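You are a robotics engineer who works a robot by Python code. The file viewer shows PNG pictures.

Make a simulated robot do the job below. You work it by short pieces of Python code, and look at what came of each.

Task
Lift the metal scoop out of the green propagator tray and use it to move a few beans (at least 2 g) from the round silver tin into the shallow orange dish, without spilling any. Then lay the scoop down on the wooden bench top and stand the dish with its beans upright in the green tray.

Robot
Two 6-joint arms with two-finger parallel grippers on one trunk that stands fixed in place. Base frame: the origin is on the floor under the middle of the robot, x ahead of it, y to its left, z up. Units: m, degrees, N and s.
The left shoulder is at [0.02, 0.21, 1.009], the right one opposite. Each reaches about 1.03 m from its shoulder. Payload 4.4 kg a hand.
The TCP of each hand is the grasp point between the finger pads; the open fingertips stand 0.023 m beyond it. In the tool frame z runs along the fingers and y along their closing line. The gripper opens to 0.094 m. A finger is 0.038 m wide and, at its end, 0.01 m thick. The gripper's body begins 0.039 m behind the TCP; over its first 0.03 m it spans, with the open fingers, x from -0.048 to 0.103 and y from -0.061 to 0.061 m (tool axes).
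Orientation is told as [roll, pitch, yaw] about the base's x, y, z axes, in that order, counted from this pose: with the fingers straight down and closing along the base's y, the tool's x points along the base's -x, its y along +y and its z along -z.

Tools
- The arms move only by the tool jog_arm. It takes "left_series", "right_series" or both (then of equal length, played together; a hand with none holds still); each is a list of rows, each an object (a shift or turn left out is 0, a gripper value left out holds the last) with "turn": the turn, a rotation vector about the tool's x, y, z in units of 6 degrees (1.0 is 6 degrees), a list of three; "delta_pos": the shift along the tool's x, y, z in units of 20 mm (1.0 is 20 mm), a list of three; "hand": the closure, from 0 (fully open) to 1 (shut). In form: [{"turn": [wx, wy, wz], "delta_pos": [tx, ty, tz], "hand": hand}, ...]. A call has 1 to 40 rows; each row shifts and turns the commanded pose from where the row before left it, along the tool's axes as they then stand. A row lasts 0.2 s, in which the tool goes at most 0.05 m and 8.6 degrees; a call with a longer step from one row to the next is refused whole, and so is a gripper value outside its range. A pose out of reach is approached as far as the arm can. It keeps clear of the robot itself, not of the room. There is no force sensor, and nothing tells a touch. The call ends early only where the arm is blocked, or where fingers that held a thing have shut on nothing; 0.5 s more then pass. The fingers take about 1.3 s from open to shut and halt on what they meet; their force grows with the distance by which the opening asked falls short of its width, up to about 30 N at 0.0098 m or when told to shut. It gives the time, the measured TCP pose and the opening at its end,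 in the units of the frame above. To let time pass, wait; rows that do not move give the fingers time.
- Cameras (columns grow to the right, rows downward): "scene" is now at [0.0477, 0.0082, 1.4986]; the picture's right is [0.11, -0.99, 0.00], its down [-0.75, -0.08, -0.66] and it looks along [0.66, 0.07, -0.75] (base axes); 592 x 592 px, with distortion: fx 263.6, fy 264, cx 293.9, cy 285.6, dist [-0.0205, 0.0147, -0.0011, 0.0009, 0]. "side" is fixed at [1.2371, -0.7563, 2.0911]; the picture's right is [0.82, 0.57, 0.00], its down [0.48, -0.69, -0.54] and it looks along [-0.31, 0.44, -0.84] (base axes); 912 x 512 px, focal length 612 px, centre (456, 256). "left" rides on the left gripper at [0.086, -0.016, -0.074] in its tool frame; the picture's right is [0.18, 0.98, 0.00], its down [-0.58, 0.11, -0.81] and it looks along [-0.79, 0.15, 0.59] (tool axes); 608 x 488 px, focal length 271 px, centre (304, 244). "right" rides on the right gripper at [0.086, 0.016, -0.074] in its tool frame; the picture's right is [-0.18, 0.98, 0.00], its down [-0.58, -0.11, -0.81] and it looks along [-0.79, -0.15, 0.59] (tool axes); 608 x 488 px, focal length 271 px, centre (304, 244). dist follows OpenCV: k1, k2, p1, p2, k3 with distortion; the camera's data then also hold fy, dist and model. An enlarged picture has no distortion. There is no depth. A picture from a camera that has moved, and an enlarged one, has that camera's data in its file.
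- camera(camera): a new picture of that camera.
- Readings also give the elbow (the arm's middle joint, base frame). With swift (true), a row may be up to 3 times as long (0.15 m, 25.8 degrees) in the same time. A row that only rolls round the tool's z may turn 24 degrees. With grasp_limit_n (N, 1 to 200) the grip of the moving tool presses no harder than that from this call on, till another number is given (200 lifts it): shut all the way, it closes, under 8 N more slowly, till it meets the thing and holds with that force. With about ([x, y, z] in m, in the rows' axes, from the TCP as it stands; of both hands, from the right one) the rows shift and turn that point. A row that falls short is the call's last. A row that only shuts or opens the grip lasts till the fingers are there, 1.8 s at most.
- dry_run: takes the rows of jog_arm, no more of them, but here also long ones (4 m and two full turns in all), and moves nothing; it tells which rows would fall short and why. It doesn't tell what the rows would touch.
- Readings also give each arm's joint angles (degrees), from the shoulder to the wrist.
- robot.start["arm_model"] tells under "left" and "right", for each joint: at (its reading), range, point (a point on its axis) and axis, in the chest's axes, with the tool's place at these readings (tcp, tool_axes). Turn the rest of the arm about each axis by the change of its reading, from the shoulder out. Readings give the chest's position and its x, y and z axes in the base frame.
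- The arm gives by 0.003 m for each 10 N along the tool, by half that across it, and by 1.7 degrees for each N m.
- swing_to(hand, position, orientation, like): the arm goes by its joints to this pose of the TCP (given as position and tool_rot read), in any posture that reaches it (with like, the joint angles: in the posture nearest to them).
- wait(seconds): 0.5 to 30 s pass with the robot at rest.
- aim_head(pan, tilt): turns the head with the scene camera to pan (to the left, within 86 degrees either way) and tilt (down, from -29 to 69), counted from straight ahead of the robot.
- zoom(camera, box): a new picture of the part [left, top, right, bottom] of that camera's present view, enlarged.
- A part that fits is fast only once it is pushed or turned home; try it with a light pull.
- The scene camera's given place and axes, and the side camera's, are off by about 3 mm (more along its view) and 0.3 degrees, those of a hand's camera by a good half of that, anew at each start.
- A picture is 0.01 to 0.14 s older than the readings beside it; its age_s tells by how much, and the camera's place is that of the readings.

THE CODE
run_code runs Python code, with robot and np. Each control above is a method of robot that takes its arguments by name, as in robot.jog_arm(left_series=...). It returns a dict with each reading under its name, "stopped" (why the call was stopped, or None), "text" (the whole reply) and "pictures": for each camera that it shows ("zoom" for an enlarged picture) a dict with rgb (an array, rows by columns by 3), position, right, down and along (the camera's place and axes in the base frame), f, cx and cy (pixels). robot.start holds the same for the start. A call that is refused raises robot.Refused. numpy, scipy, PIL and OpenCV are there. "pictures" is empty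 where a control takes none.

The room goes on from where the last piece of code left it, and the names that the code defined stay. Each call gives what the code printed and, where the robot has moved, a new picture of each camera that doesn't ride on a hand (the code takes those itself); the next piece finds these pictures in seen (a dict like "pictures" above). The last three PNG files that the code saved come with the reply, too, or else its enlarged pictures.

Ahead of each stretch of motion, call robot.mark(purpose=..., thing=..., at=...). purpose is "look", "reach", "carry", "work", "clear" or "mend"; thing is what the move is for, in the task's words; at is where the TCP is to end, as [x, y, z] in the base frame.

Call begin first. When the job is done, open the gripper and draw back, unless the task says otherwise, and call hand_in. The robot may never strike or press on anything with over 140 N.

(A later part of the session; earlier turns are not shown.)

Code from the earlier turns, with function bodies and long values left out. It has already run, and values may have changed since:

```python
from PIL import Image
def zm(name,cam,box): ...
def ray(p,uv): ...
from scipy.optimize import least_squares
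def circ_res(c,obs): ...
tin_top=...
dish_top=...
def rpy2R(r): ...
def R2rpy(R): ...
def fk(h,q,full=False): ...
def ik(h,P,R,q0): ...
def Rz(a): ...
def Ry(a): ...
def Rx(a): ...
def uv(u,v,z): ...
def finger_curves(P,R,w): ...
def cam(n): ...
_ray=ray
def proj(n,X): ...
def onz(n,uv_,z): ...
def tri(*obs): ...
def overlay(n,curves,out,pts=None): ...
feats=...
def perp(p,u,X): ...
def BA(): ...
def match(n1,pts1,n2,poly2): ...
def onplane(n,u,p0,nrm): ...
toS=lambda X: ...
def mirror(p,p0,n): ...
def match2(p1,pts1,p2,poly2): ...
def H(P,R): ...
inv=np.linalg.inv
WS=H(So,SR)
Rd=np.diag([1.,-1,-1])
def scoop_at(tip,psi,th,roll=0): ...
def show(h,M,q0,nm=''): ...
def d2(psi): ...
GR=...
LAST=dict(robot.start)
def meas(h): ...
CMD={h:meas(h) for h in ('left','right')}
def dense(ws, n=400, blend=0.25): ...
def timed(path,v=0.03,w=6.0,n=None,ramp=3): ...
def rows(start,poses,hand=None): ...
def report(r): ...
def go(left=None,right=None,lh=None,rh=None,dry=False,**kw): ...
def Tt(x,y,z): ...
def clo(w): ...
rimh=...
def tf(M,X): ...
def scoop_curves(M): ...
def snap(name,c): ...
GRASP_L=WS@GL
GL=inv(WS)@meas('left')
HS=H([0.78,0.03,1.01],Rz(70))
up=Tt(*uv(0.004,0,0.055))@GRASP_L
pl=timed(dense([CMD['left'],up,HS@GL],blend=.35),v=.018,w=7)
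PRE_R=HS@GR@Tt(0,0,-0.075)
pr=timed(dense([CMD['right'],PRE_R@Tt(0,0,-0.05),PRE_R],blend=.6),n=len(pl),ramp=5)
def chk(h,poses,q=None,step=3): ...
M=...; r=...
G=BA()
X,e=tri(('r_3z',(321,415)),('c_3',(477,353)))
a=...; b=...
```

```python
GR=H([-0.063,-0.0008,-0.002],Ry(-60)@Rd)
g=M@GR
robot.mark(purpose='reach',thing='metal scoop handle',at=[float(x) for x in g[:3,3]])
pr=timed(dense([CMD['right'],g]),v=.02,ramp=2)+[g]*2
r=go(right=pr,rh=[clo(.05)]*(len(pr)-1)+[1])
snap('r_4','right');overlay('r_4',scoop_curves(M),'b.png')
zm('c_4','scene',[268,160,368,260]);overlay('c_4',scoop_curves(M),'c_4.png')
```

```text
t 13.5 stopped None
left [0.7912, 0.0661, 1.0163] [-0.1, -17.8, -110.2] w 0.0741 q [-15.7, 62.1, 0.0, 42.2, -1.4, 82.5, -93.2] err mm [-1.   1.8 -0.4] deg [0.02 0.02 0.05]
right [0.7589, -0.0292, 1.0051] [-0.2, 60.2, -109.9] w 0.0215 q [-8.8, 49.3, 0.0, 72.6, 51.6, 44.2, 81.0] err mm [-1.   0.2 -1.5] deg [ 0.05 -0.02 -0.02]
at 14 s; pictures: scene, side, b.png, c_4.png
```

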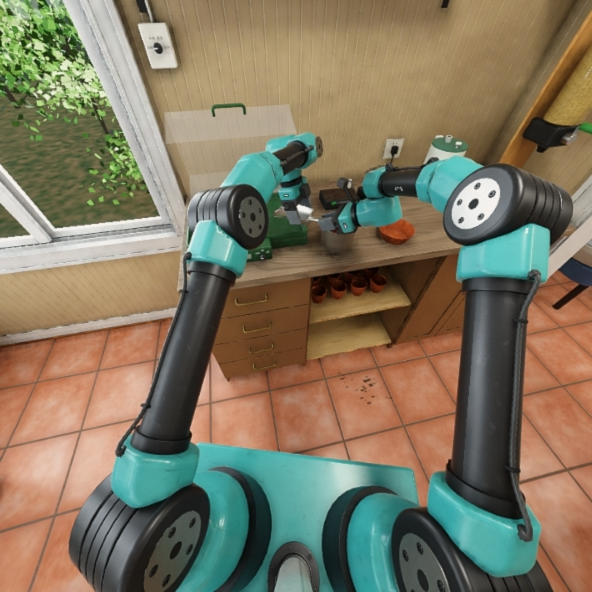

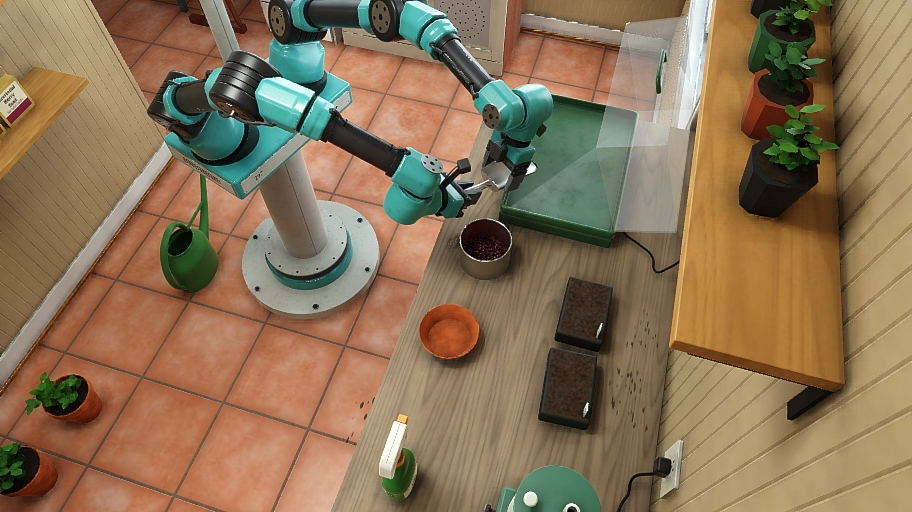

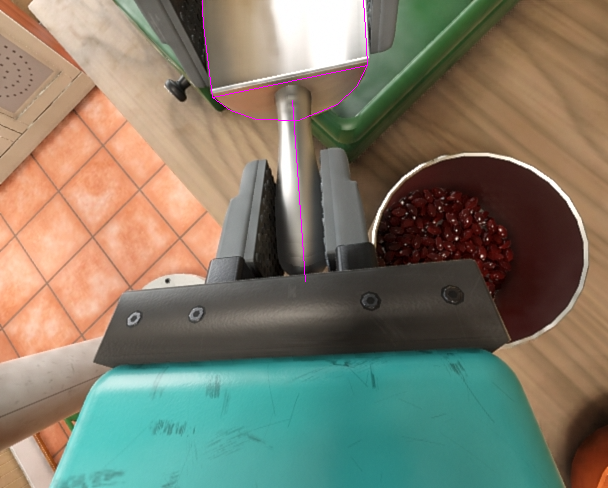

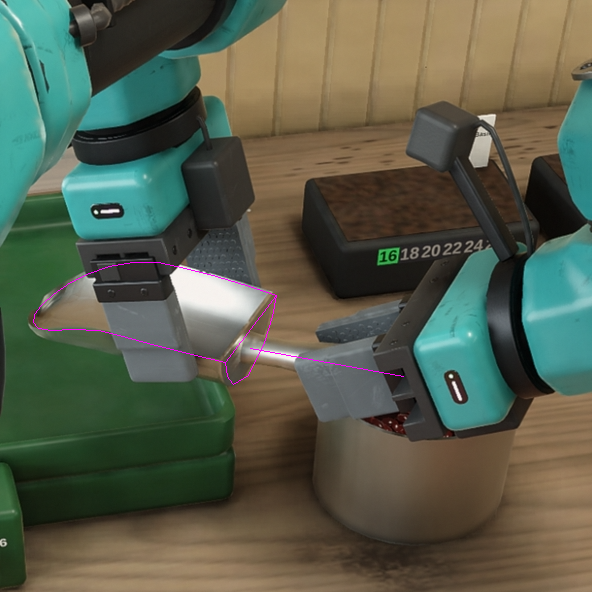

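```python
M=meas('left')@inv(GL);GR=inv(M)@meas('right')
REST_L=H([0.56,0.36,1.13],rpy2R([0,0,-50]))
robot.mark(purpose='clear',thing='metal scoop',at=[float(x) for x in REST_L[:3,3]])
c=CMD['left']
pl=[c]+timed(dense([c,Tt(0,0,.06)@c,REST_L],blend=.3),v=.035,w=7)
chk('left',pl,step=5)
r=go(left=pl,lh=0)
snap('r_5','right');overlay('r_5',scoop_curves(M),'b.png')
zm('c_5','scene',[268,175,348,255]);overlay('c_5',scoop_curves(M),'c_5.png')
zm('s_5','side',[440,140,560,220]);overlay('s_5',scoop_curves(M),'s_5.png')
```

```text
0 [0.792 0.064 1.017] [-16.  62.   0.  42.  -2.  83. -93.] 0.0
5 [0.752 0.115 1.086] [-15.  50.   0.  56.  -4.  80. -83.] 0.0
10 [0.651 0.244 1.109] [-10.  30.   0.  85. -14.  68. -58.] 0.0
15 [0.563 0.356 1.129] [ -3.  17.   0.  99. -22.  66. -38.] 0.0
16 [0.56 0.36 1.13] [ -3.  17.   0.  99. -22.  66. -38.] 0.0
max joint step 9.567516808004996
t 17.8 stopped None
left [0.5596, 0.3615, 1.1298] [0.1, -0.1, -50.3] w 0.094 q [-2.7, 16.9, 0.0, 99.3, -21.9, 66.4, -38.3] err mm [-0.4  1.5 -0.2] deg [-0.1 -0.1  0.3]
right [0.759, -0.0294, 1.0053] [-0.3, 60.1, -110.0] w 0.0215 q [-8.9, 49.3, 0.0, 72.6, 51.4, 44.1, 81.3] err mm [-0.9  0.  -1.3] deg [ 0.07 -0.12  0.03]
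at 18 s; pictures: scene, side, b.png, c_5.png, s_5.png
```

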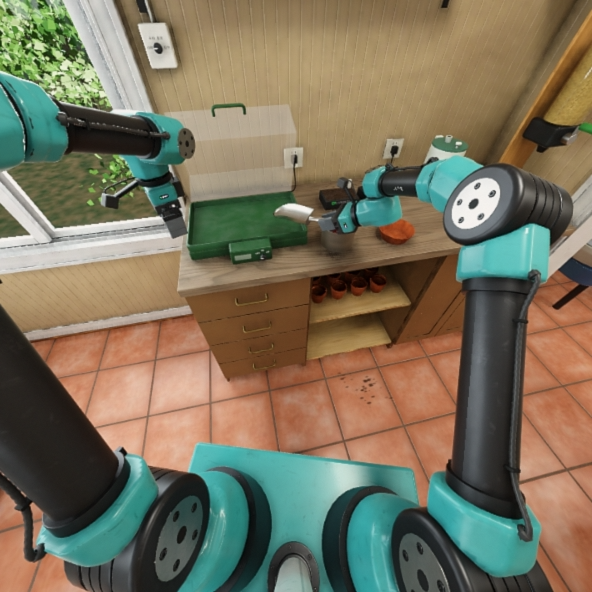

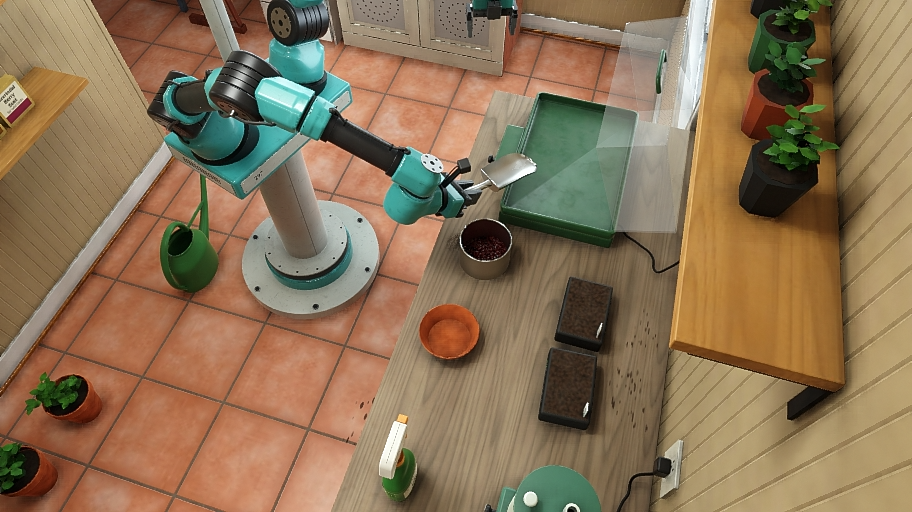

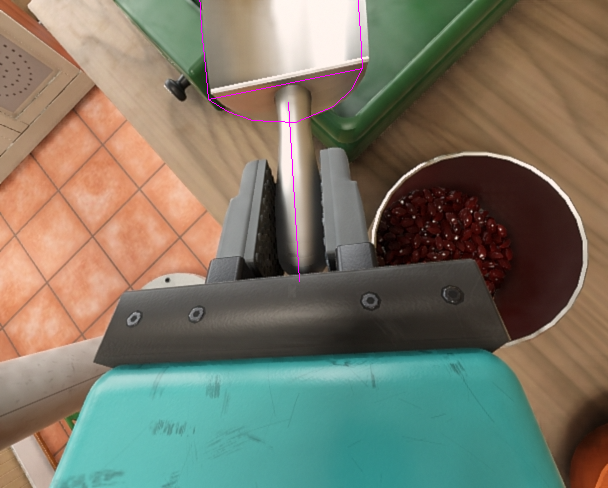

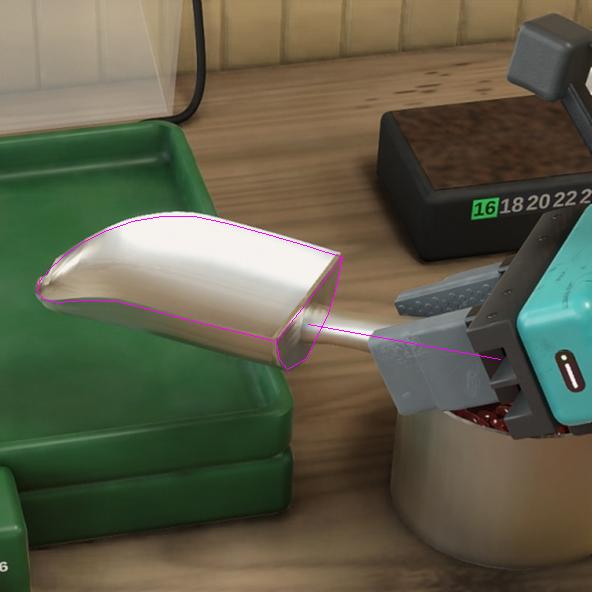

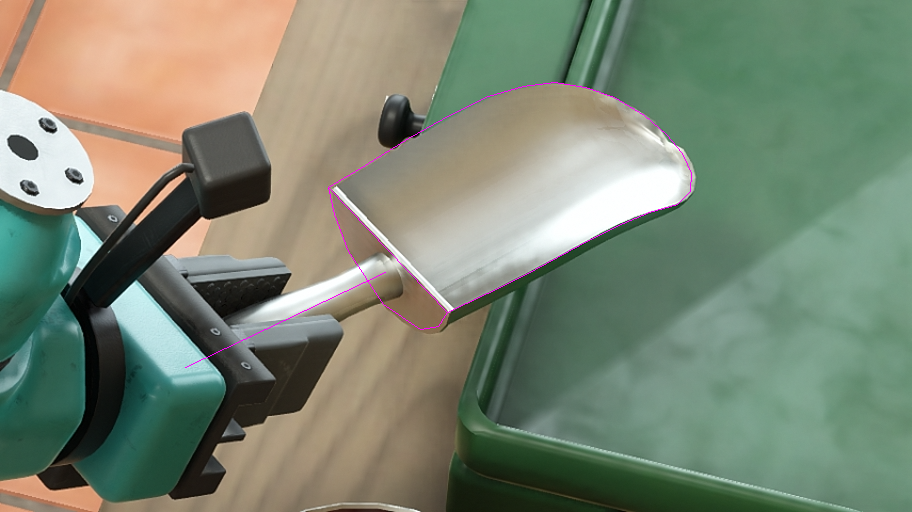

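```python
zm('c_5b','scene',[270,190,320,240])
snap('l_5','left');overlay('l_5',scoop_curves(M),'a.png')
zm('s_5b','side',[475,145,555,195])
```

```text
at 18 s; pictures: c_5b.png, a.png, s_5b.png
```

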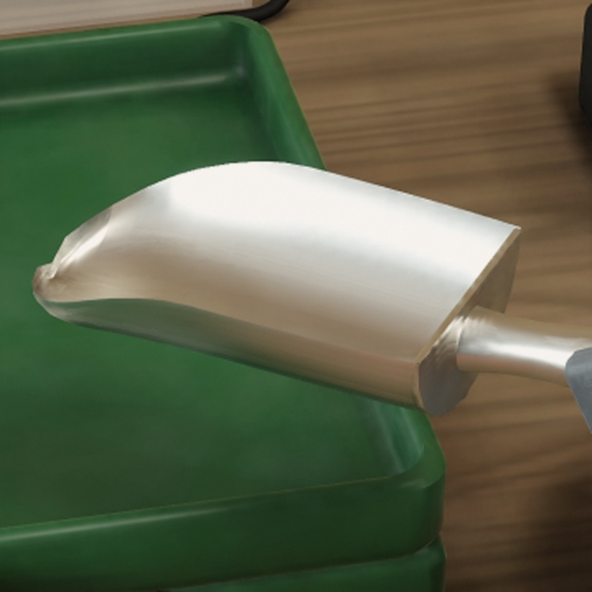

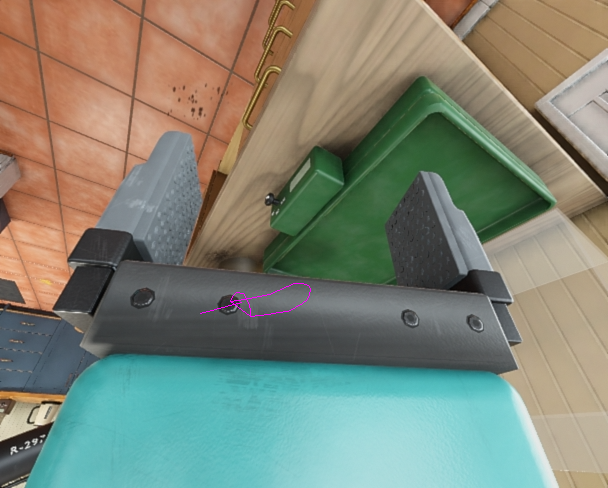

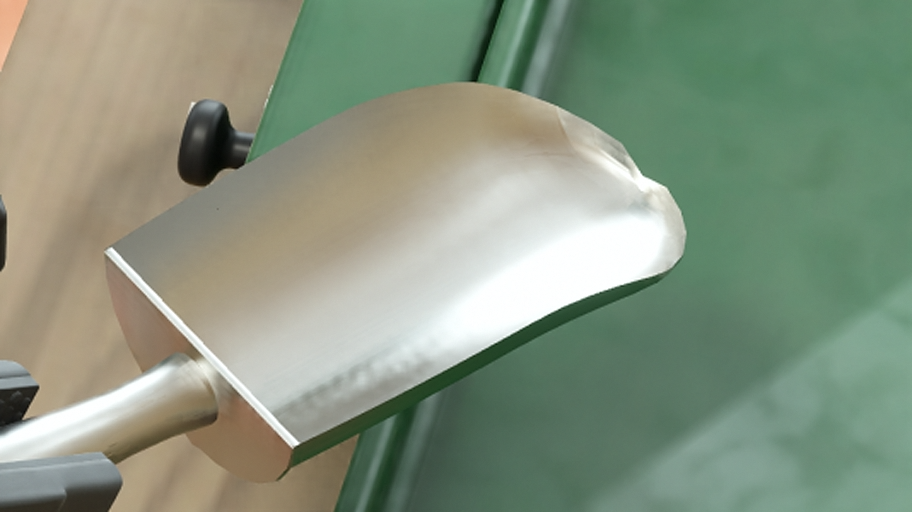

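```python
A=tri(('c_5b',(416,362)),('s_5b',(106,251)))[0];Bc=tri(('c_5b',(521,228)),('s_5b',(296,448)))[0]
Tp,e=tri(('c_5b',(53,265)),('s_5b',(641,177)))
print(tf(inv(M),[A,Bc,Tp]),e)
for u in [(34,292),(45,310),(62,320),(100,328),(150,338),(200,351),(260,366),(330,386),(410,407),(430,416)]:
    o,d=_ray(cam('c_5b'),u);o=tf(inv(M),o)[0];d=M[:3,:3].T@d
    X=o+d*(0.02-o[1])/d[1];n=np.array([0,-d[2],d[1]]);n/=np.linalg.norm(n);print(u,X,n,round(X@n,4))
for u in [(280,482),(295,464),(380,420),(470,376),(560,330),(620,298),(660,279)]:
    o,d=_ray(cam('s_5b'),u);o=tf(inv(M),o)[0];d=M[:3,:3].T@d
    X=o+d*(-0.028-o[1])/d[1];n=np.array([0,d[2],-d[1]]);n/=np.linalg.norm(n);print(u,X,n,round(X@n,4))
zm('l_5t','left',[340,60,570,244]);zm('s_5t','side',[490,80,650,170]);zm('c_5t','scene',[180,165,315,300])
```

```text
[[ 0.0011  0.0336  0.0006]
 [ 0.0013 -0.0367  0.0009]
 [ 0.1317 -0.0007 -0.0271]] [0.0002, 0.0002]
(34, 292) [ 0.1263  0.02   -0.0222] [ 0.      0.6129 -0.7902] 0.0298
(45, 310) [ 0.1231  0.02   -0.0272] [ 0.      0.6166 -0.7873] 0.0337
(62, 320) [ 0.1177  0.02   -0.0289] [ 0.      0.6179 -0.7863] 0.0351
(100, 328) [ 0.1053  0.02   -0.0279] [ 0.      0.6171 -0.7868] 0.0343
(150, 338) [ 0.0892  0.02   -0.0264] [ 0.      0.616  -0.7877] 0.0331
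(200, 351) [ 0.0734  0.02   -0.0259] [ 0.      0.6157 -0.788 ] 0.0328
(260, 366) [ 0.0546  0.02   -0.0252] [ 0.      0.6151 -0.7884] 0.0322
(330, 386) [ 0.0329  0.02   -0.0251] [ 0.      0.6151 -0.7885] 0.0321
(410, 407) [ 0.0086  0.02   -0.0245] [ 0.      0.6146 -0.7888] 0.0316
(430, 416) [ 0.0026  0.02   -0.0255] [ 0.      0.6154 -0.7882] 0.0324
(280, 482) [ 0.0051 -0.028  -0.0226] [ 0.     -0.8538 -0.5206] 0.0357
(295, 464) [ 0.009 -0.028 -0.019] [ 0.     -0.853  -0.5219] 0.0338
(380, 420) [ 0.0332 -0.028  -0.0204] [ 0.     -0.8533 -0.5214] 0.0345
(470, 376) [ 0.0592 -0.028  -0.0228] [ 0.     -0.8538 -0.5206] 0.0358
(560, 330) [ 0.0854 -0.028  -0.0245] [ 0.     -0.8542 -0.52  ] 0.0366
(620, 298) [ 0.1031 -0.028  -0.0251] [ 0.     -0.8543 -0.5198] 0.037
(660, 279) [ 0.115  -0.028  -0.0264] [ 0.     -0.8546 -0.5194] 0.0376
at 18 s; pictures: l_5t.png, s_5t.png, c_5t.png
```

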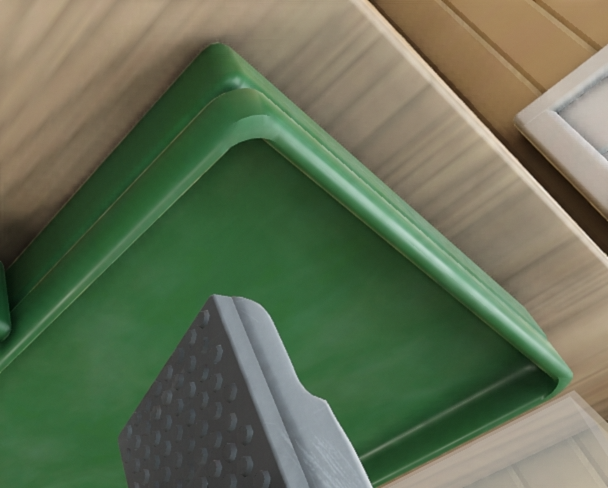

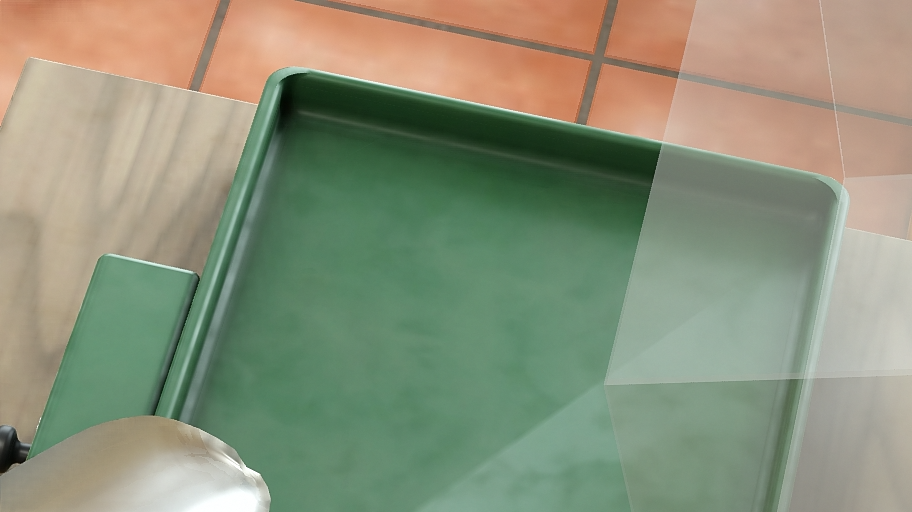

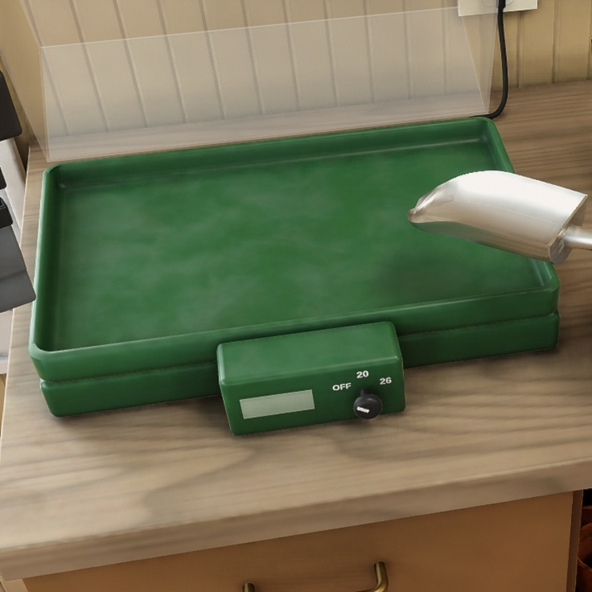

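```python
M=M@Tt(0.0008,-0.0012,0.0005);GR=inv(M)@meas('right');print(GR)
TIP=np.array([0.131,0,-0.0275])
rimh[-1]=TIP;rimh[-2]=(.1293,.0115,-.024);RIM=np.r_[rimh,(rimh*[1,-1,1])[::-1],rimh[:1]]
PLATE=np.array([(0,.0354*np.cos(a),-.0295*np.sin(a)) for a in np.linspace(0,np.pi,13)])
pts=[]
for s in np.r_[np.linspace(0,.115,47),np.linspace(.116,.131,16)]:
    w=np.interp(s,rimh[:,0],rimh[:,1]);h=np.interp(s,rimh[:,0],rimh[:,2]);d=np.interp(s,[0,.09,.118,.126,.131],[.030,.0315,.0335,.0315,.0275])
    W=max(w,np.interp(s,[0,.06,.131],[.0354,.038,.038]));a0=np.arcsin(min(1,w/W))
    for a in np.linspace(-a0,a0,21):
        f=(1-np.cos(a))/(1-np.cos(a0)+1e-9);pts.append((s,W*np.sin(a),-d+(h+d)*f))
for s in np.linspace(-.088,0,20):
    for a in np.linspace(0,6.28,10): pts.append((s,.011*np.cos(a),-.013-.1*s+.011*np.sin(a)))
SP=np.array(pts)
TC=np.array([0.8417,-0.0725]);ZR=0.9405;ZF=0.8635;RI=0.057
def clear_tin(Ms,psi):
    X=tf(Ms,SP);d=X[:,:2]-TC;r=np.linalg.norm(d,axis=1);fw=d@d2(psi)>0
    dr=np.where(r<RI+.0015,RI-r,r-RI-.003)
    c=np.where(X[:,2]<ZR,dr,np.hypot(np.maximum(dr,0),X[:,2]-ZR))
    return np.array([c[fw].min() if fw.any() else 1,c[~fw].min() if (~fw).any() else 1,X[:,2].min()-ZF])
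PSI=48
def st_(a,z,th,psi=None): 
    psi=PSI if psi is None else psi
    return scoop_at([*(TC+a*d2(psi)),z],psi,th)
for k in [(0.0,.96,52),(-.008,.92,60),(-.008,.89,64),(-.006,.866,65),(0.01,.8655,56),(.025,.8655,49),(.04,.866,43),(.048,.866,41),(.05,.866,40),(.052,.88,34),(.053,.895,27),(.053,.91,20),(.053,.925,13),(.053,.94,5),(.05,.96,-5)]:
    print(k,clear_tin(st_(*k),PSI)*1000)
ws=[M,st_(0.035,.985,36,55),st_(-.003,.945,55),st_(-.008,.895,63)]
ps=timed([m@GR for m in dense(ws,blend=.35)],v=.025,w=5)
print(len(ps),np.array([clear_tin(m@inv(GR),PSI) for m in ps]).round(4)*1000)
chk('right',ps)
```

```text
[[ 0.4987  0.0055  0.8667 -0.0652]
 [ 0.0005 -1.      0.0061 -0.001 ]
 [ 0.8668 -0.0026 -0.4987 -0.0048]
 [ 0.      0.      0.      1.    ]]
(0.0, 0.96, 52) [45.5416 45.9356 96.5   ]
(-0.008, 0.92, 60) [1000.       22.7838   56.5   ]
(-0.008, 0.89, 64) [1000.       18.3404   26.5   ]
(-0.006, 0.866, 65) [1000.       11.5426    2.5   ]
(0.01, 0.8655, 56) [19.1179 10.6261  2.    ]
(0.025, 0.8655, 49) [15.5567  9.8667  2.    ]
(0.04, 0.866, 43) [8.6008 9.0325 2.5   ]
(0.048, 0.866, 41) [ 2.7778 10.1258  2.5   ]
(0.05, 0.866, 40) [1.3978 9.2658 2.5   ]
(0.052, 0.88, 34) [ 1.1813  8.1999 15.9798]
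(0.053, 0.895, 27) [ 1.4805  6.6919 30.2059]
(0.053, 0.91, 20) [ 2.6564  6.1771 44.4513]
(0.053, 0.925, 13) [ 3.697   6.8167 58.5781]
(0.053, 0.94, 5) [ 4.      6.315  71.6559]
(0.05, 0.96, -5) [19.0447  7.011  82.5921]
17 [[  62.9   61.9  113.2]
 [  60.9   64.8  113.2]
 [  60.    68.8  113.5]
 [  62.1   70.2  114. ]
 [  61.    70.   114.6]
 [  56.    73.3  115.1]
 [  46.8   75.9  116.1]
 [  41.1   77.4  117.6]
 [  42.6   77.   118.5]
 [  44.8   72.9  115.1]
 [  44.8   61.9  106.6]
 [  42.4   50.6   97. ]
 [  38.4   39.7   87.1]
 [  31.5   29.1   71.2]
 [1000.    20.9   49.5]
 [1000.    19.7   35.9]
 [1000.    19.3   31.5]]
0 [ 0.759 -0.032  1.008] [-9. 49.  0. 72. 50. 44. 83.] 0.0
3 [ 0.764 -0.073  1.041] [-10.  45.   0.  72.  32.  44. 102.] 0.0
6 [ 0.771 -0.123  1.083] [-11.  43.   0.  69.  11.  51. 123.] 0.0
9 [ 0.778 -0.159  1.117] [-13.  44.   0.  61.  -4.  63. 138.] 0.0
12 [ 0.778 -0.149  1.118] [-15.  48.   0.  55. -14.  76. 149.] 0.0
15 [ 0.79  -0.132  1.084] [-17.  57.   0.  45. -20.  86. 152.] 0.0
16 [ 0.791 -0.13   1.08 ] [-17.  58.   0.  44. -20.  87. 152.] 0.0
max joint step 8.223234424151102
at 18 s; pictures: none, as the robot has not moved
```

```python
robot.mark(purpose='carry',thing='metal scoop into the round silver tin',at=[float(x) for x in ps[-1][:3,3]])
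r=go(right=ps)
def circ(c,z,r): return np.array([(c[0]+r*np.cos(a),c[1]+r*np.sin(a),z) for a in np.linspace(0,2*np.pi,49)])
def look_tin(k):
    Ms=meas('right')@inv(GR);cs=scoop_curves(Ms)+[circ(TC,ZR,.06)]
    print('tip',tf(Ms,TIP),'clear',clear_tin(Ms,PSI)*1000)
    snap(f'r_{k}','right');overlay(f'r_{k}',cs,'b.png')
    zm(f'c_{k}','scene',[300,175,380,255]);overlay(f'c_{k}',cs,f'c_{k}.png')
    zm(f's_{k}','side',[430,190,540,285]);overlay(f's_{k}',cs,f's_{k}.png')
look_tin(6)
```

```text
t 21.7 stopped None
left [0.5596, 0.3614, 1.1299] [0.1, 0.0, -50.3] w 0.094 q [-2.7, 16.9, 0.0, 99.3, -21.9, 66.4, -38.3] err mm [-0.4  1.4 -0.1] deg [-0.1 -0.   0.3]
right [0.7904, -0.1305, 1.0801] [-0.2, -2.8, -132.1] w 0.0215 q [-16.8, 57.1, 0.0, 45.3, -20.4, 86.5, 152.2] err mm [-0.6 -0.2 -0. ] deg [-0.14  0.12  0.13]
tip [[ 0.8364 -0.0788  0.8951]] clear [1000.       19.042    31.6254]
at 22 s; pictures: scene, side, b.png, c_6.png, s_6.png
```

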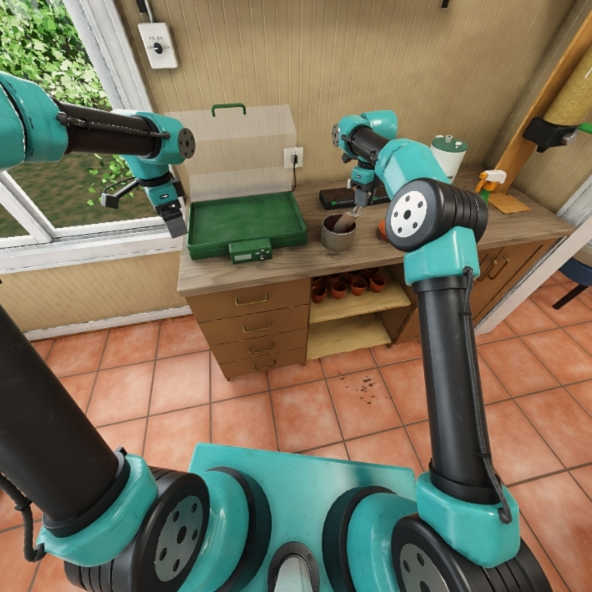

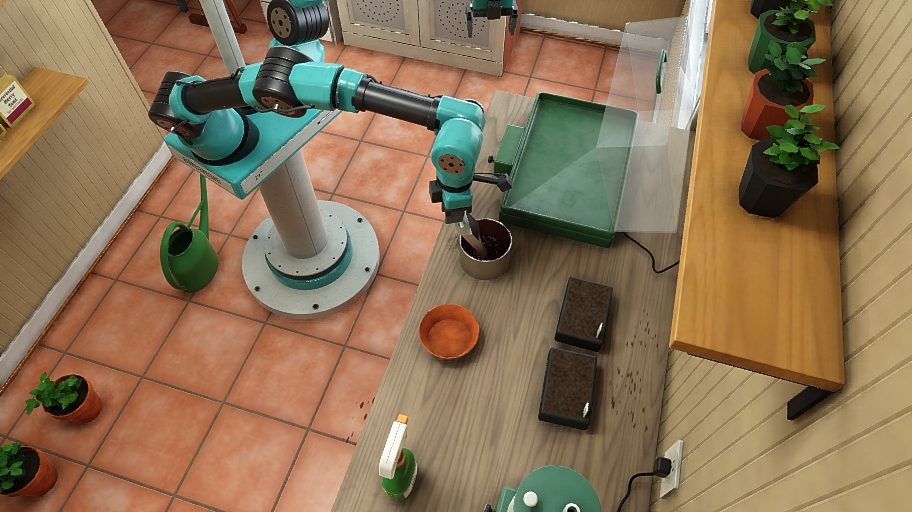

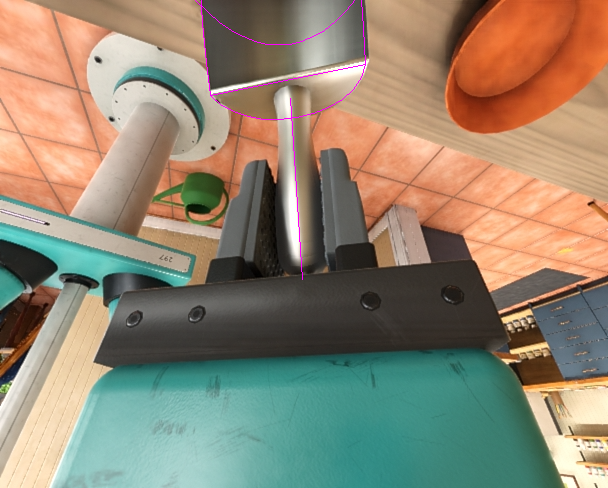

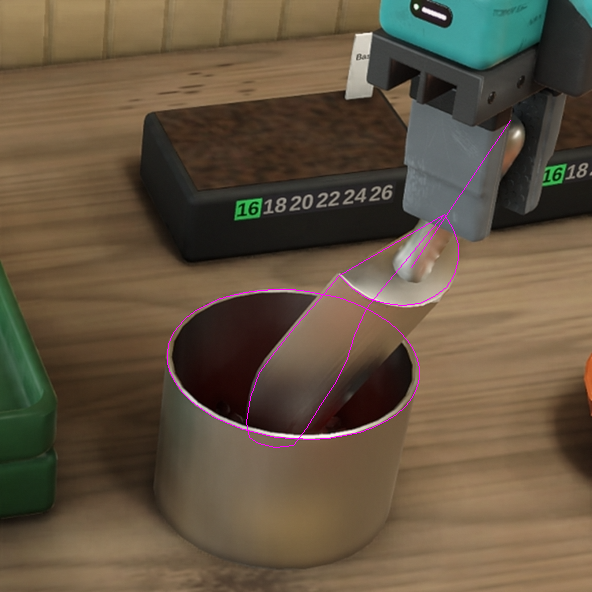

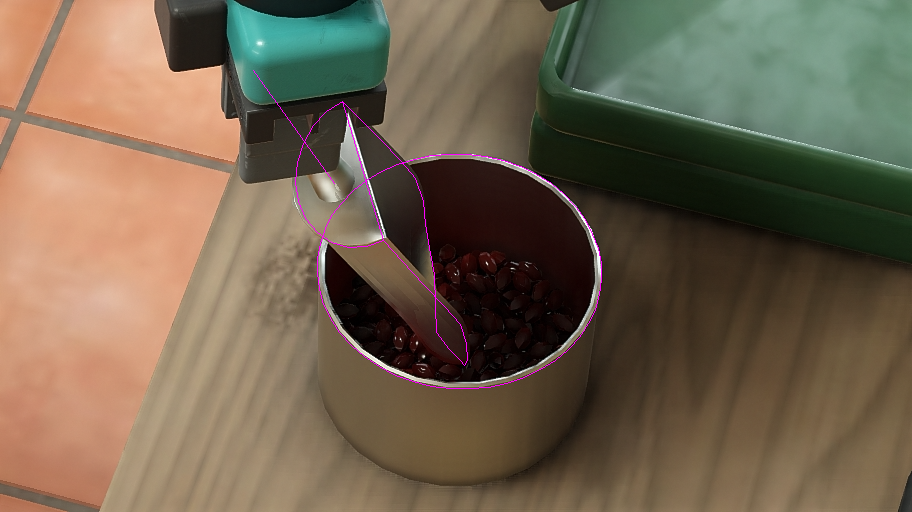

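```python
def tip_path(keys,v=.003,w=2.2,ramp=2,blend=.25,psi=None):
    ws=[CMD['right']@inv(GR)@Tt(*TIP)]+[st_(*k,psi)@Tt(*TIP) for k in keys]
    return [m@Tt(*-TIP)@GR for m in timed(dense(ws,blend=blend),v=v,w=w,ramp=ramp)]
ps=tip_path([(-.012,.880,65),(-.008,.868,65),(.002,.866,60),(.010,.866,56)])
print(len(ps),np.array([clear_tin(m@inv(GR),PSI) for m in ps]).min(0)*1000);e=chk('right',ps,step=5)
assert e<1e-3
robot.mark(purpose='work',thing='scoop beans in the round silver tin',at=[float(x) for x in (st_(.047,.866,41)@GR)[:3,3]])
r=go(right=ps);look_tin(7)
```

```text
18 [19.1179 10.6956  2.5   ]
0 [ 0.791 -0.13   1.08 ] [-17.  58.   0.  44. -20.  87. 152.] 0.0
5 [ 0.793 -0.128  1.068] [-17.  59.   0.  43. -21.  88. 152.] 0.0
10 [ 0.795 -0.126  1.055] [-16.  59.   0.  45. -21.  86. 152.] 0.0
15 [ 0.789 -0.132  1.044] [-15.  54.   0.  55. -18.  75. 152.] 0.0
17 [ 0.788 -0.133  1.041] [-15.  54.   0.  57. -18.  72. 152.] 0.0
max joint step 2.40353101237919
t 25.4 stopped None
left [0.5595, 0.3614, 1.13] [0.1, 0.0, -50.3] w 0.094 q [-2.7, 16.9, 0.0, 99.3, -21.9, 66.4, -38.3] err mm [-0.5  1.4  0. ] deg [-0.1 -0.   0.3]
right [0.7871, -0.1337, 1.0415] [-0.3, 4.0, -131.8] w 0.0215 q [-15.0, 53.4, 0.0, 57.2, -17.8, 72.3, 152.3] err mm [-1.2 -0.4  0.2] deg [-0.03 -0.08 -0.17]
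tip [[ 0.8469 -0.0656  0.866 ]] clear [18.4486  9.8637  2.5254]
at 27 s; pictures: scene, side, b.png, c_7.png, s_7.png
```

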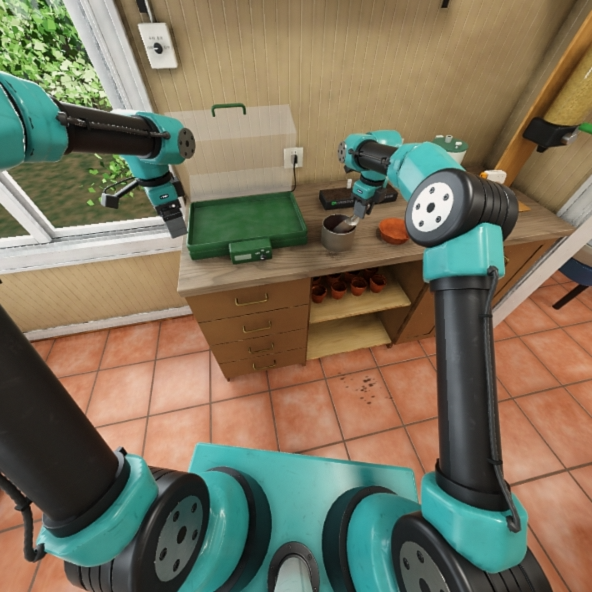

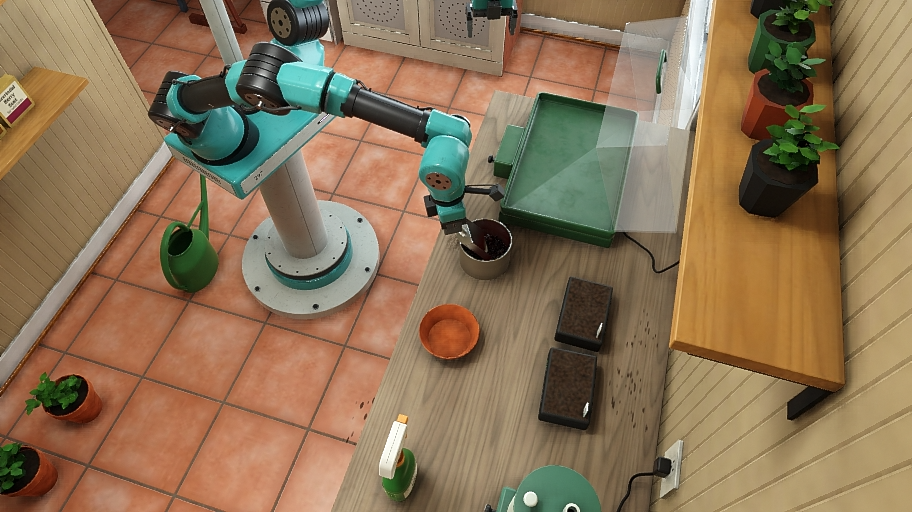

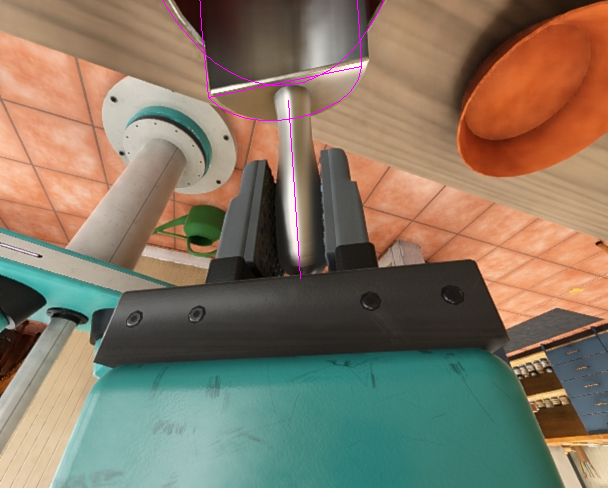

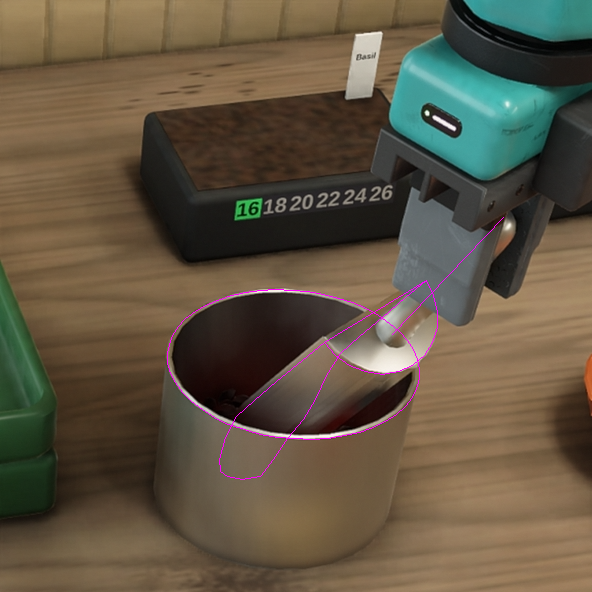

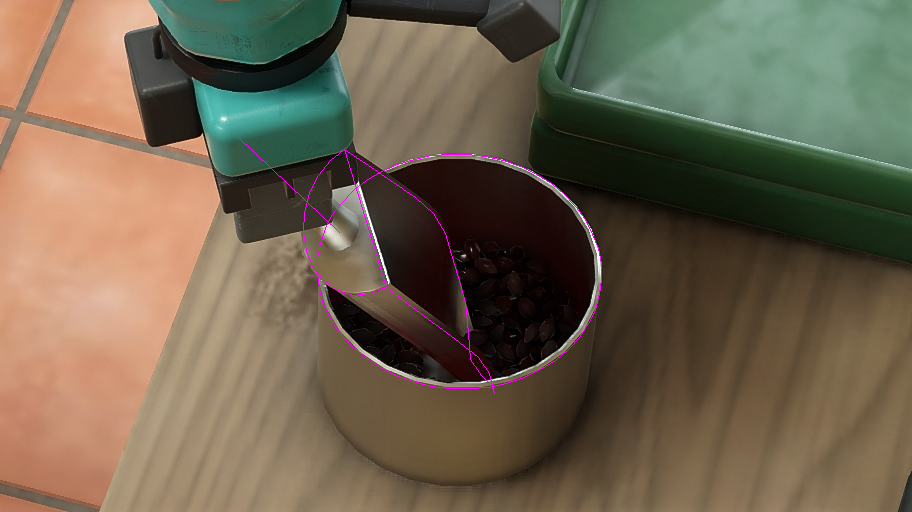

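```python
ps=tip_path([(.025,.866,49),(.04,.866,43),(.048,.8665,40)],v=.0027)
print(len(ps),np.array([clear_tin(m@inv(GR),PSI) for m in ps]).min(0)*1000);e=chk('right',ps,step=5)
assert e<1e-3
r=go(right=ps);look_tin(8)
```

```text
17 [3.0466 8.2788 2.5   ]
0 [ 0.788 -0.133  1.041] [-15.  53.   0.  57. -18.  72. 152.] 0.0
5 [ 0.785 -0.137  1.031] [-14.  51.   0.  63. -15.  63. 151.] 0.0
10 [ 0.784 -0.138  1.02 ] [-13.  49.   0.  68. -12.  56. 149.] 0.0
15 [ 0.784 -0.138  1.011] [-12.  48.   0.  71.  -9.  50. 147.] 0.0
16 [ 0.784 -0.138  1.01 ] [-12.  48.   0.  71.  -9.  50. 147.] 0.0
max joint step 1.786570772073759
t 34.1 stopped None
left [0.5594, 0.3612, 1.1301] [0.0, 0.0, -50.4] w 0.094 q [-2.7, 16.9, 0.0, 99.3, -21.9, 66.4, -38.3] err mm [-0.6  1.2  0.1] deg [-0.   0.   0.4]
right [0.7828, -0.1385, 1.0116] [-0.2, 20.4, -131.9] w 0.0215 q [-11.9, 47.9, 0.0, 71.0, -9.1, 49.5, 146.6] err mm [-1.  -0.1  1.6] deg [-0.11  0.32 -0.07]
tip [[ 0.8736 -0.0366  0.8689]] clear [2.8787 9.3748 5.3579]
at 36 s; pictures: scene, side, b.png, c_8.png, s_8.png
```

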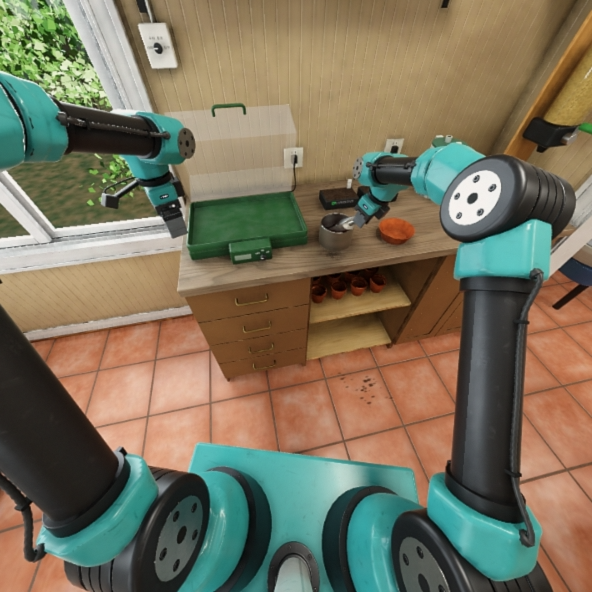

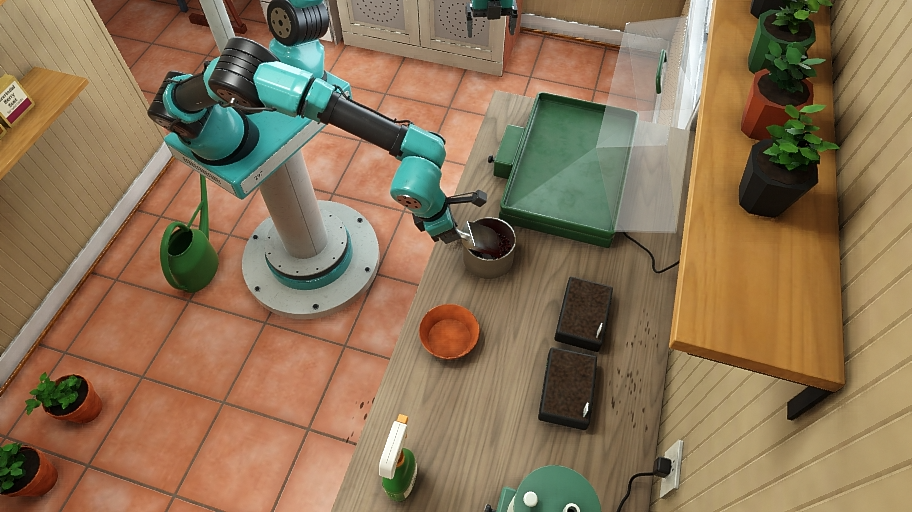

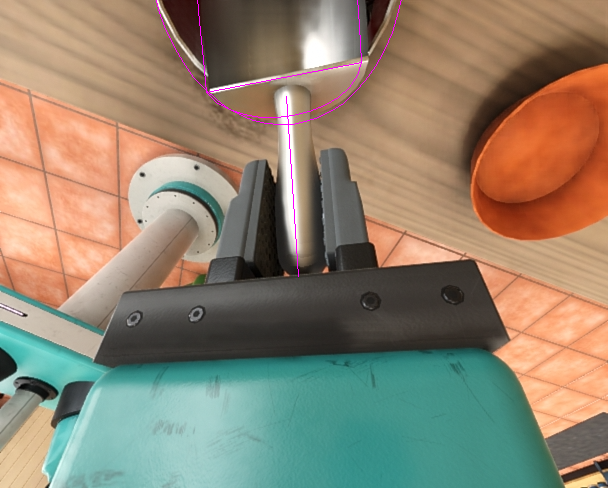

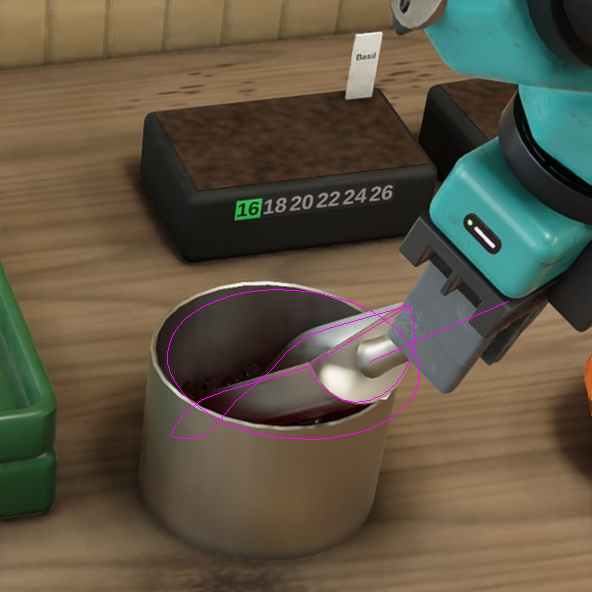

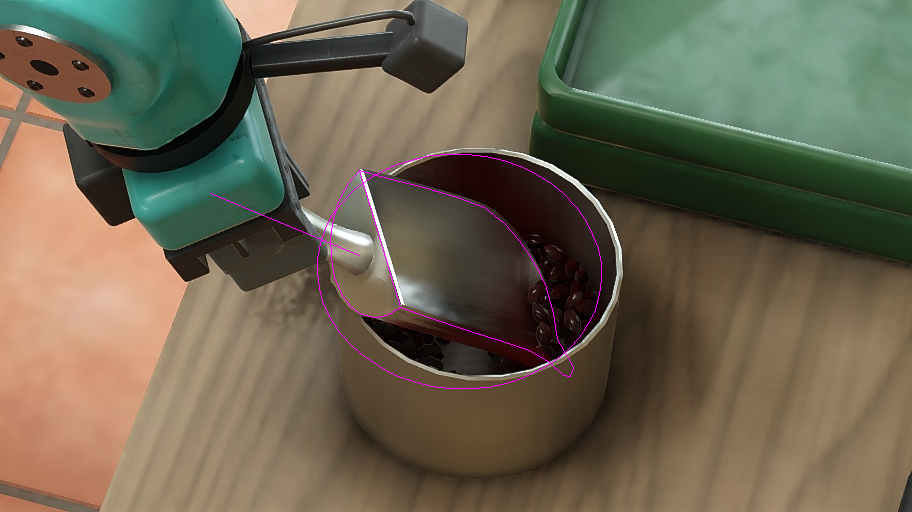

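```python
def fit_tin(obs):
    s=least_squares(lambda c:circ_res([c[0],c[1],c[2],.06],obs),[*TC,ZR]);return s.x,np.abs(s.fun).max()
print(fit_tin(tin_top[:2]))
ob=[('s_8',[(398,168),(440,151),(480,148),(520,152),(570,176),(605,212),(622,255),(620,290),(600,330),(560,361),(510,377),(470,379),(420,368),(380,344)]),
    ('c_8',[(150,350),(160,324),(190,298),(230,285),(270,282),(320,289),(360,304),(160,377),(190,405),(240,425),(290,430),(340,423)])]
print(fit_tin(ob))
def fit_scoop(obsL,obsR):
    A=tri(*obsL);Bc=tri(*obsR);Ms=meas('right')@inv(GR);Mc=CMD['right']@inv(GR)
    mid=(A[0]+Bc[0])/2;print('plate mid seen-meas',(mid-Ms[:3,3])*1000,'seen-cmd',(mid-Mc[:3,3])*1000,A[1],Bc[1])
fit_scoop([('s_8',(362,170)),('c_8',(310,363))],[('s_8',(402,304)),('c_8',(405,304))])
def bright(name,c,box,g=.55):
    p=zm(name,c,box);Image.fromarray((255*(p['rgb']/255.)**g).astype('uint8')).save(name+'.png')
bright('s_8b','side',[458,212,528,268]);bright('c_8b','scene',[312,205,362,255])
```

```text
(array([ 0.8417, -0.0719,  0.9408]), np.float64(0.0015477687117702588))
(array([ 0.8469, -0.0645,  0.9411]), np.float64(0.0013402671309728012))
plate mid seen-meas [0.532  0.7468 0.824 ] seen-cmd [-0.2365  0.7186  2.7232] [0.0003, 0.0003] [0.0002, 0.0002]
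at 40 s; pictures: s_8b.png, c_8b.png
```

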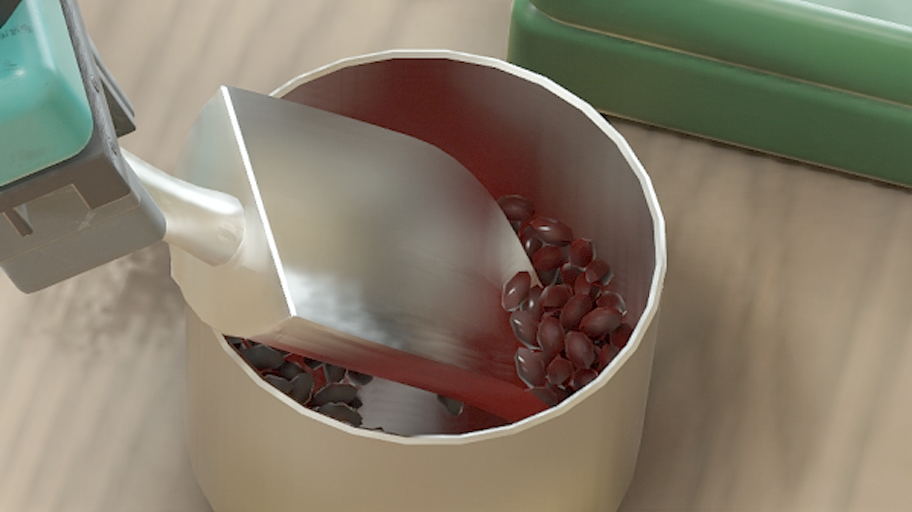

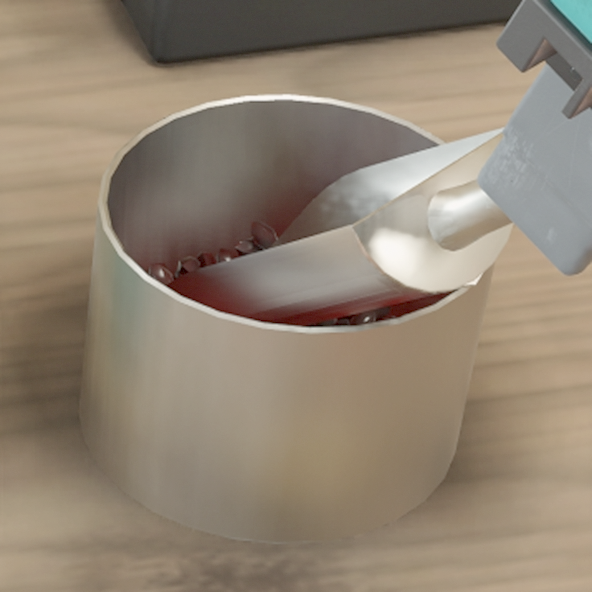

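```python
TC0=TC.copy();TC=np.array([0.8469,-0.0648])
print('now',clear_tin(CMD['right']@inv(GR),PSI)*1000,clear_tin(meas('right')@inv(GR),PSI)*1000)
keys=[(.046,.868,37.2),(.051,.873,34),(.0525,.882,30),(.053,.89,26.5)]
for k in keys: print(k,clear_tin(st_(*k),PSI)*1000,tf(st_(*k),[0,0,-.03]))
ps=tip_path(keys,v=.0022,w=1.5)
print(len(ps),(np.array([clear_tin(m@inv(GR),PSI) for m in ps])*1000).round(1).T);e=chk('right',ps,step=5)
```

```text
now [9.3933 2.2152 3.    ] [9.7117 3.4999 5.3579]
(0.046, 0.868, 37.2) [5.4025 1.9459 4.3369] [[ 0.8068 -0.1093  0.9452]]
(0.051, 0.873, 34) [2.0925 2.2497 8.9798] [[ 0.8074 -0.1086  0.9442]]
(0.0525, 0.882, 30) [ 1.4204  1.5732 17.5359] [[ 0.8053 -0.111   0.9453]]
(0.053, 0.89, 26.5) [ 1.566   1.2211 25.1513] [[ 0.8032 -0.1134  0.9462]]
17 [[ 9.2  8.3  7.2  6.1  5.   4.   3.1  2.3  1.9  1.8  1.6  1.5  1.5  1.5
   1.5  1.6  1.6]
 [ 2.2  2.5  2.1  2.3  2.   2.   2.1  2.   1.7  1.7  1.9  1.6  1.4  1.6
   1.4  1.2  1.2]
 [ 3.1  3.4  3.8  4.3  5.1  6.4  7.8  9.4 11.3 13.3 15.3 17.2 19.2 21.2
  23.2 24.7 25.2]]
0 [ 0.784 -0.138  1.01 ] [-12.  48.   0.  71.  -9.  49. 147.] 0.0
5 [ 0.782 -0.138  1.003] [-11.  47.   0.  73.  -6.  44. 144.] 0.0
10 [ 0.778 -0.143  1.   ] [-10.  46.   0.  76.  -1.  39. 139.] 0.0
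15 [ 0.773 -0.149  0.998] [ -9.  44.   0.  79.   4.  35. 134.] 0.0
16 [ 0.772 -0.149  0.998] [ -9.  44.   0.  79.   5.  35. 133.] 0.0
max joint step 1.2785656539833496
at 40 s; pictures: none, as the robot has not moved
```

```python
keys=[(.046,.8675,37.6),(.051,.872,34.8),(.0525,.882,30.8),(.053,.89,27.4)]
ps=tip_path(keys,v=.0022,w=1.5)
print((np.array([clear_tin(m@inv(GR),PSI) for m in ps])*1000).round(1).T)
robot.mark(purpose='work',thing='scoop beans in the round silver tin',at=[float(x) for x in ps[-1][:3,3]])
r=go(right=ps);look_tin(9);bright('s_9b','side',[458,212,528,268])
```

```text
[[ 9.1  8.3  7.1  5.9  4.7  3.6  2.6  2.   1.7  1.6  1.5  1.3  1.3  1.3
   1.4  1.4  1.4]
 [ 2.3  2.6  2.4  2.6  2.5  2.8  3.   3.1  2.9  3.   3.3  3.2  3.2  3.3
   3.2  3.1  3.1]
 [ 3.1  3.3  3.6  3.9  4.8  6.   7.4  9.2 11.1 13.1 15.2 17.2 19.2 21.2
  23.2 24.7 25.2]]
t 44.0 stopped None
left [0.5595, 0.3613, 1.13] [0.0, 0.0, -50.4] w 0.094 q [-2.7, 16.9, 0.0, 99.3, -21.9, 66.4, -38.3] err mm [-0.5  1.3  0. ] deg [-0.   0.   0.4]
right [0.7736, -0.1472, 1.0015] [-0.5, 32.4, -132.0] w 0.0215 q [-9.2, 44.5, 0.0, 78.2, 3.1, 36.1, 135.3] err mm [0.1 0.6 1.1] deg [ 0.15 -0.28  0.03]
tip [[ 0.8817 -0.0249  0.8903]] clear [ 1.1456  3.9245 25.5435]
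at 46 s; pictures: scene, side, c_9.png, s_9.png, s_9b.png
```

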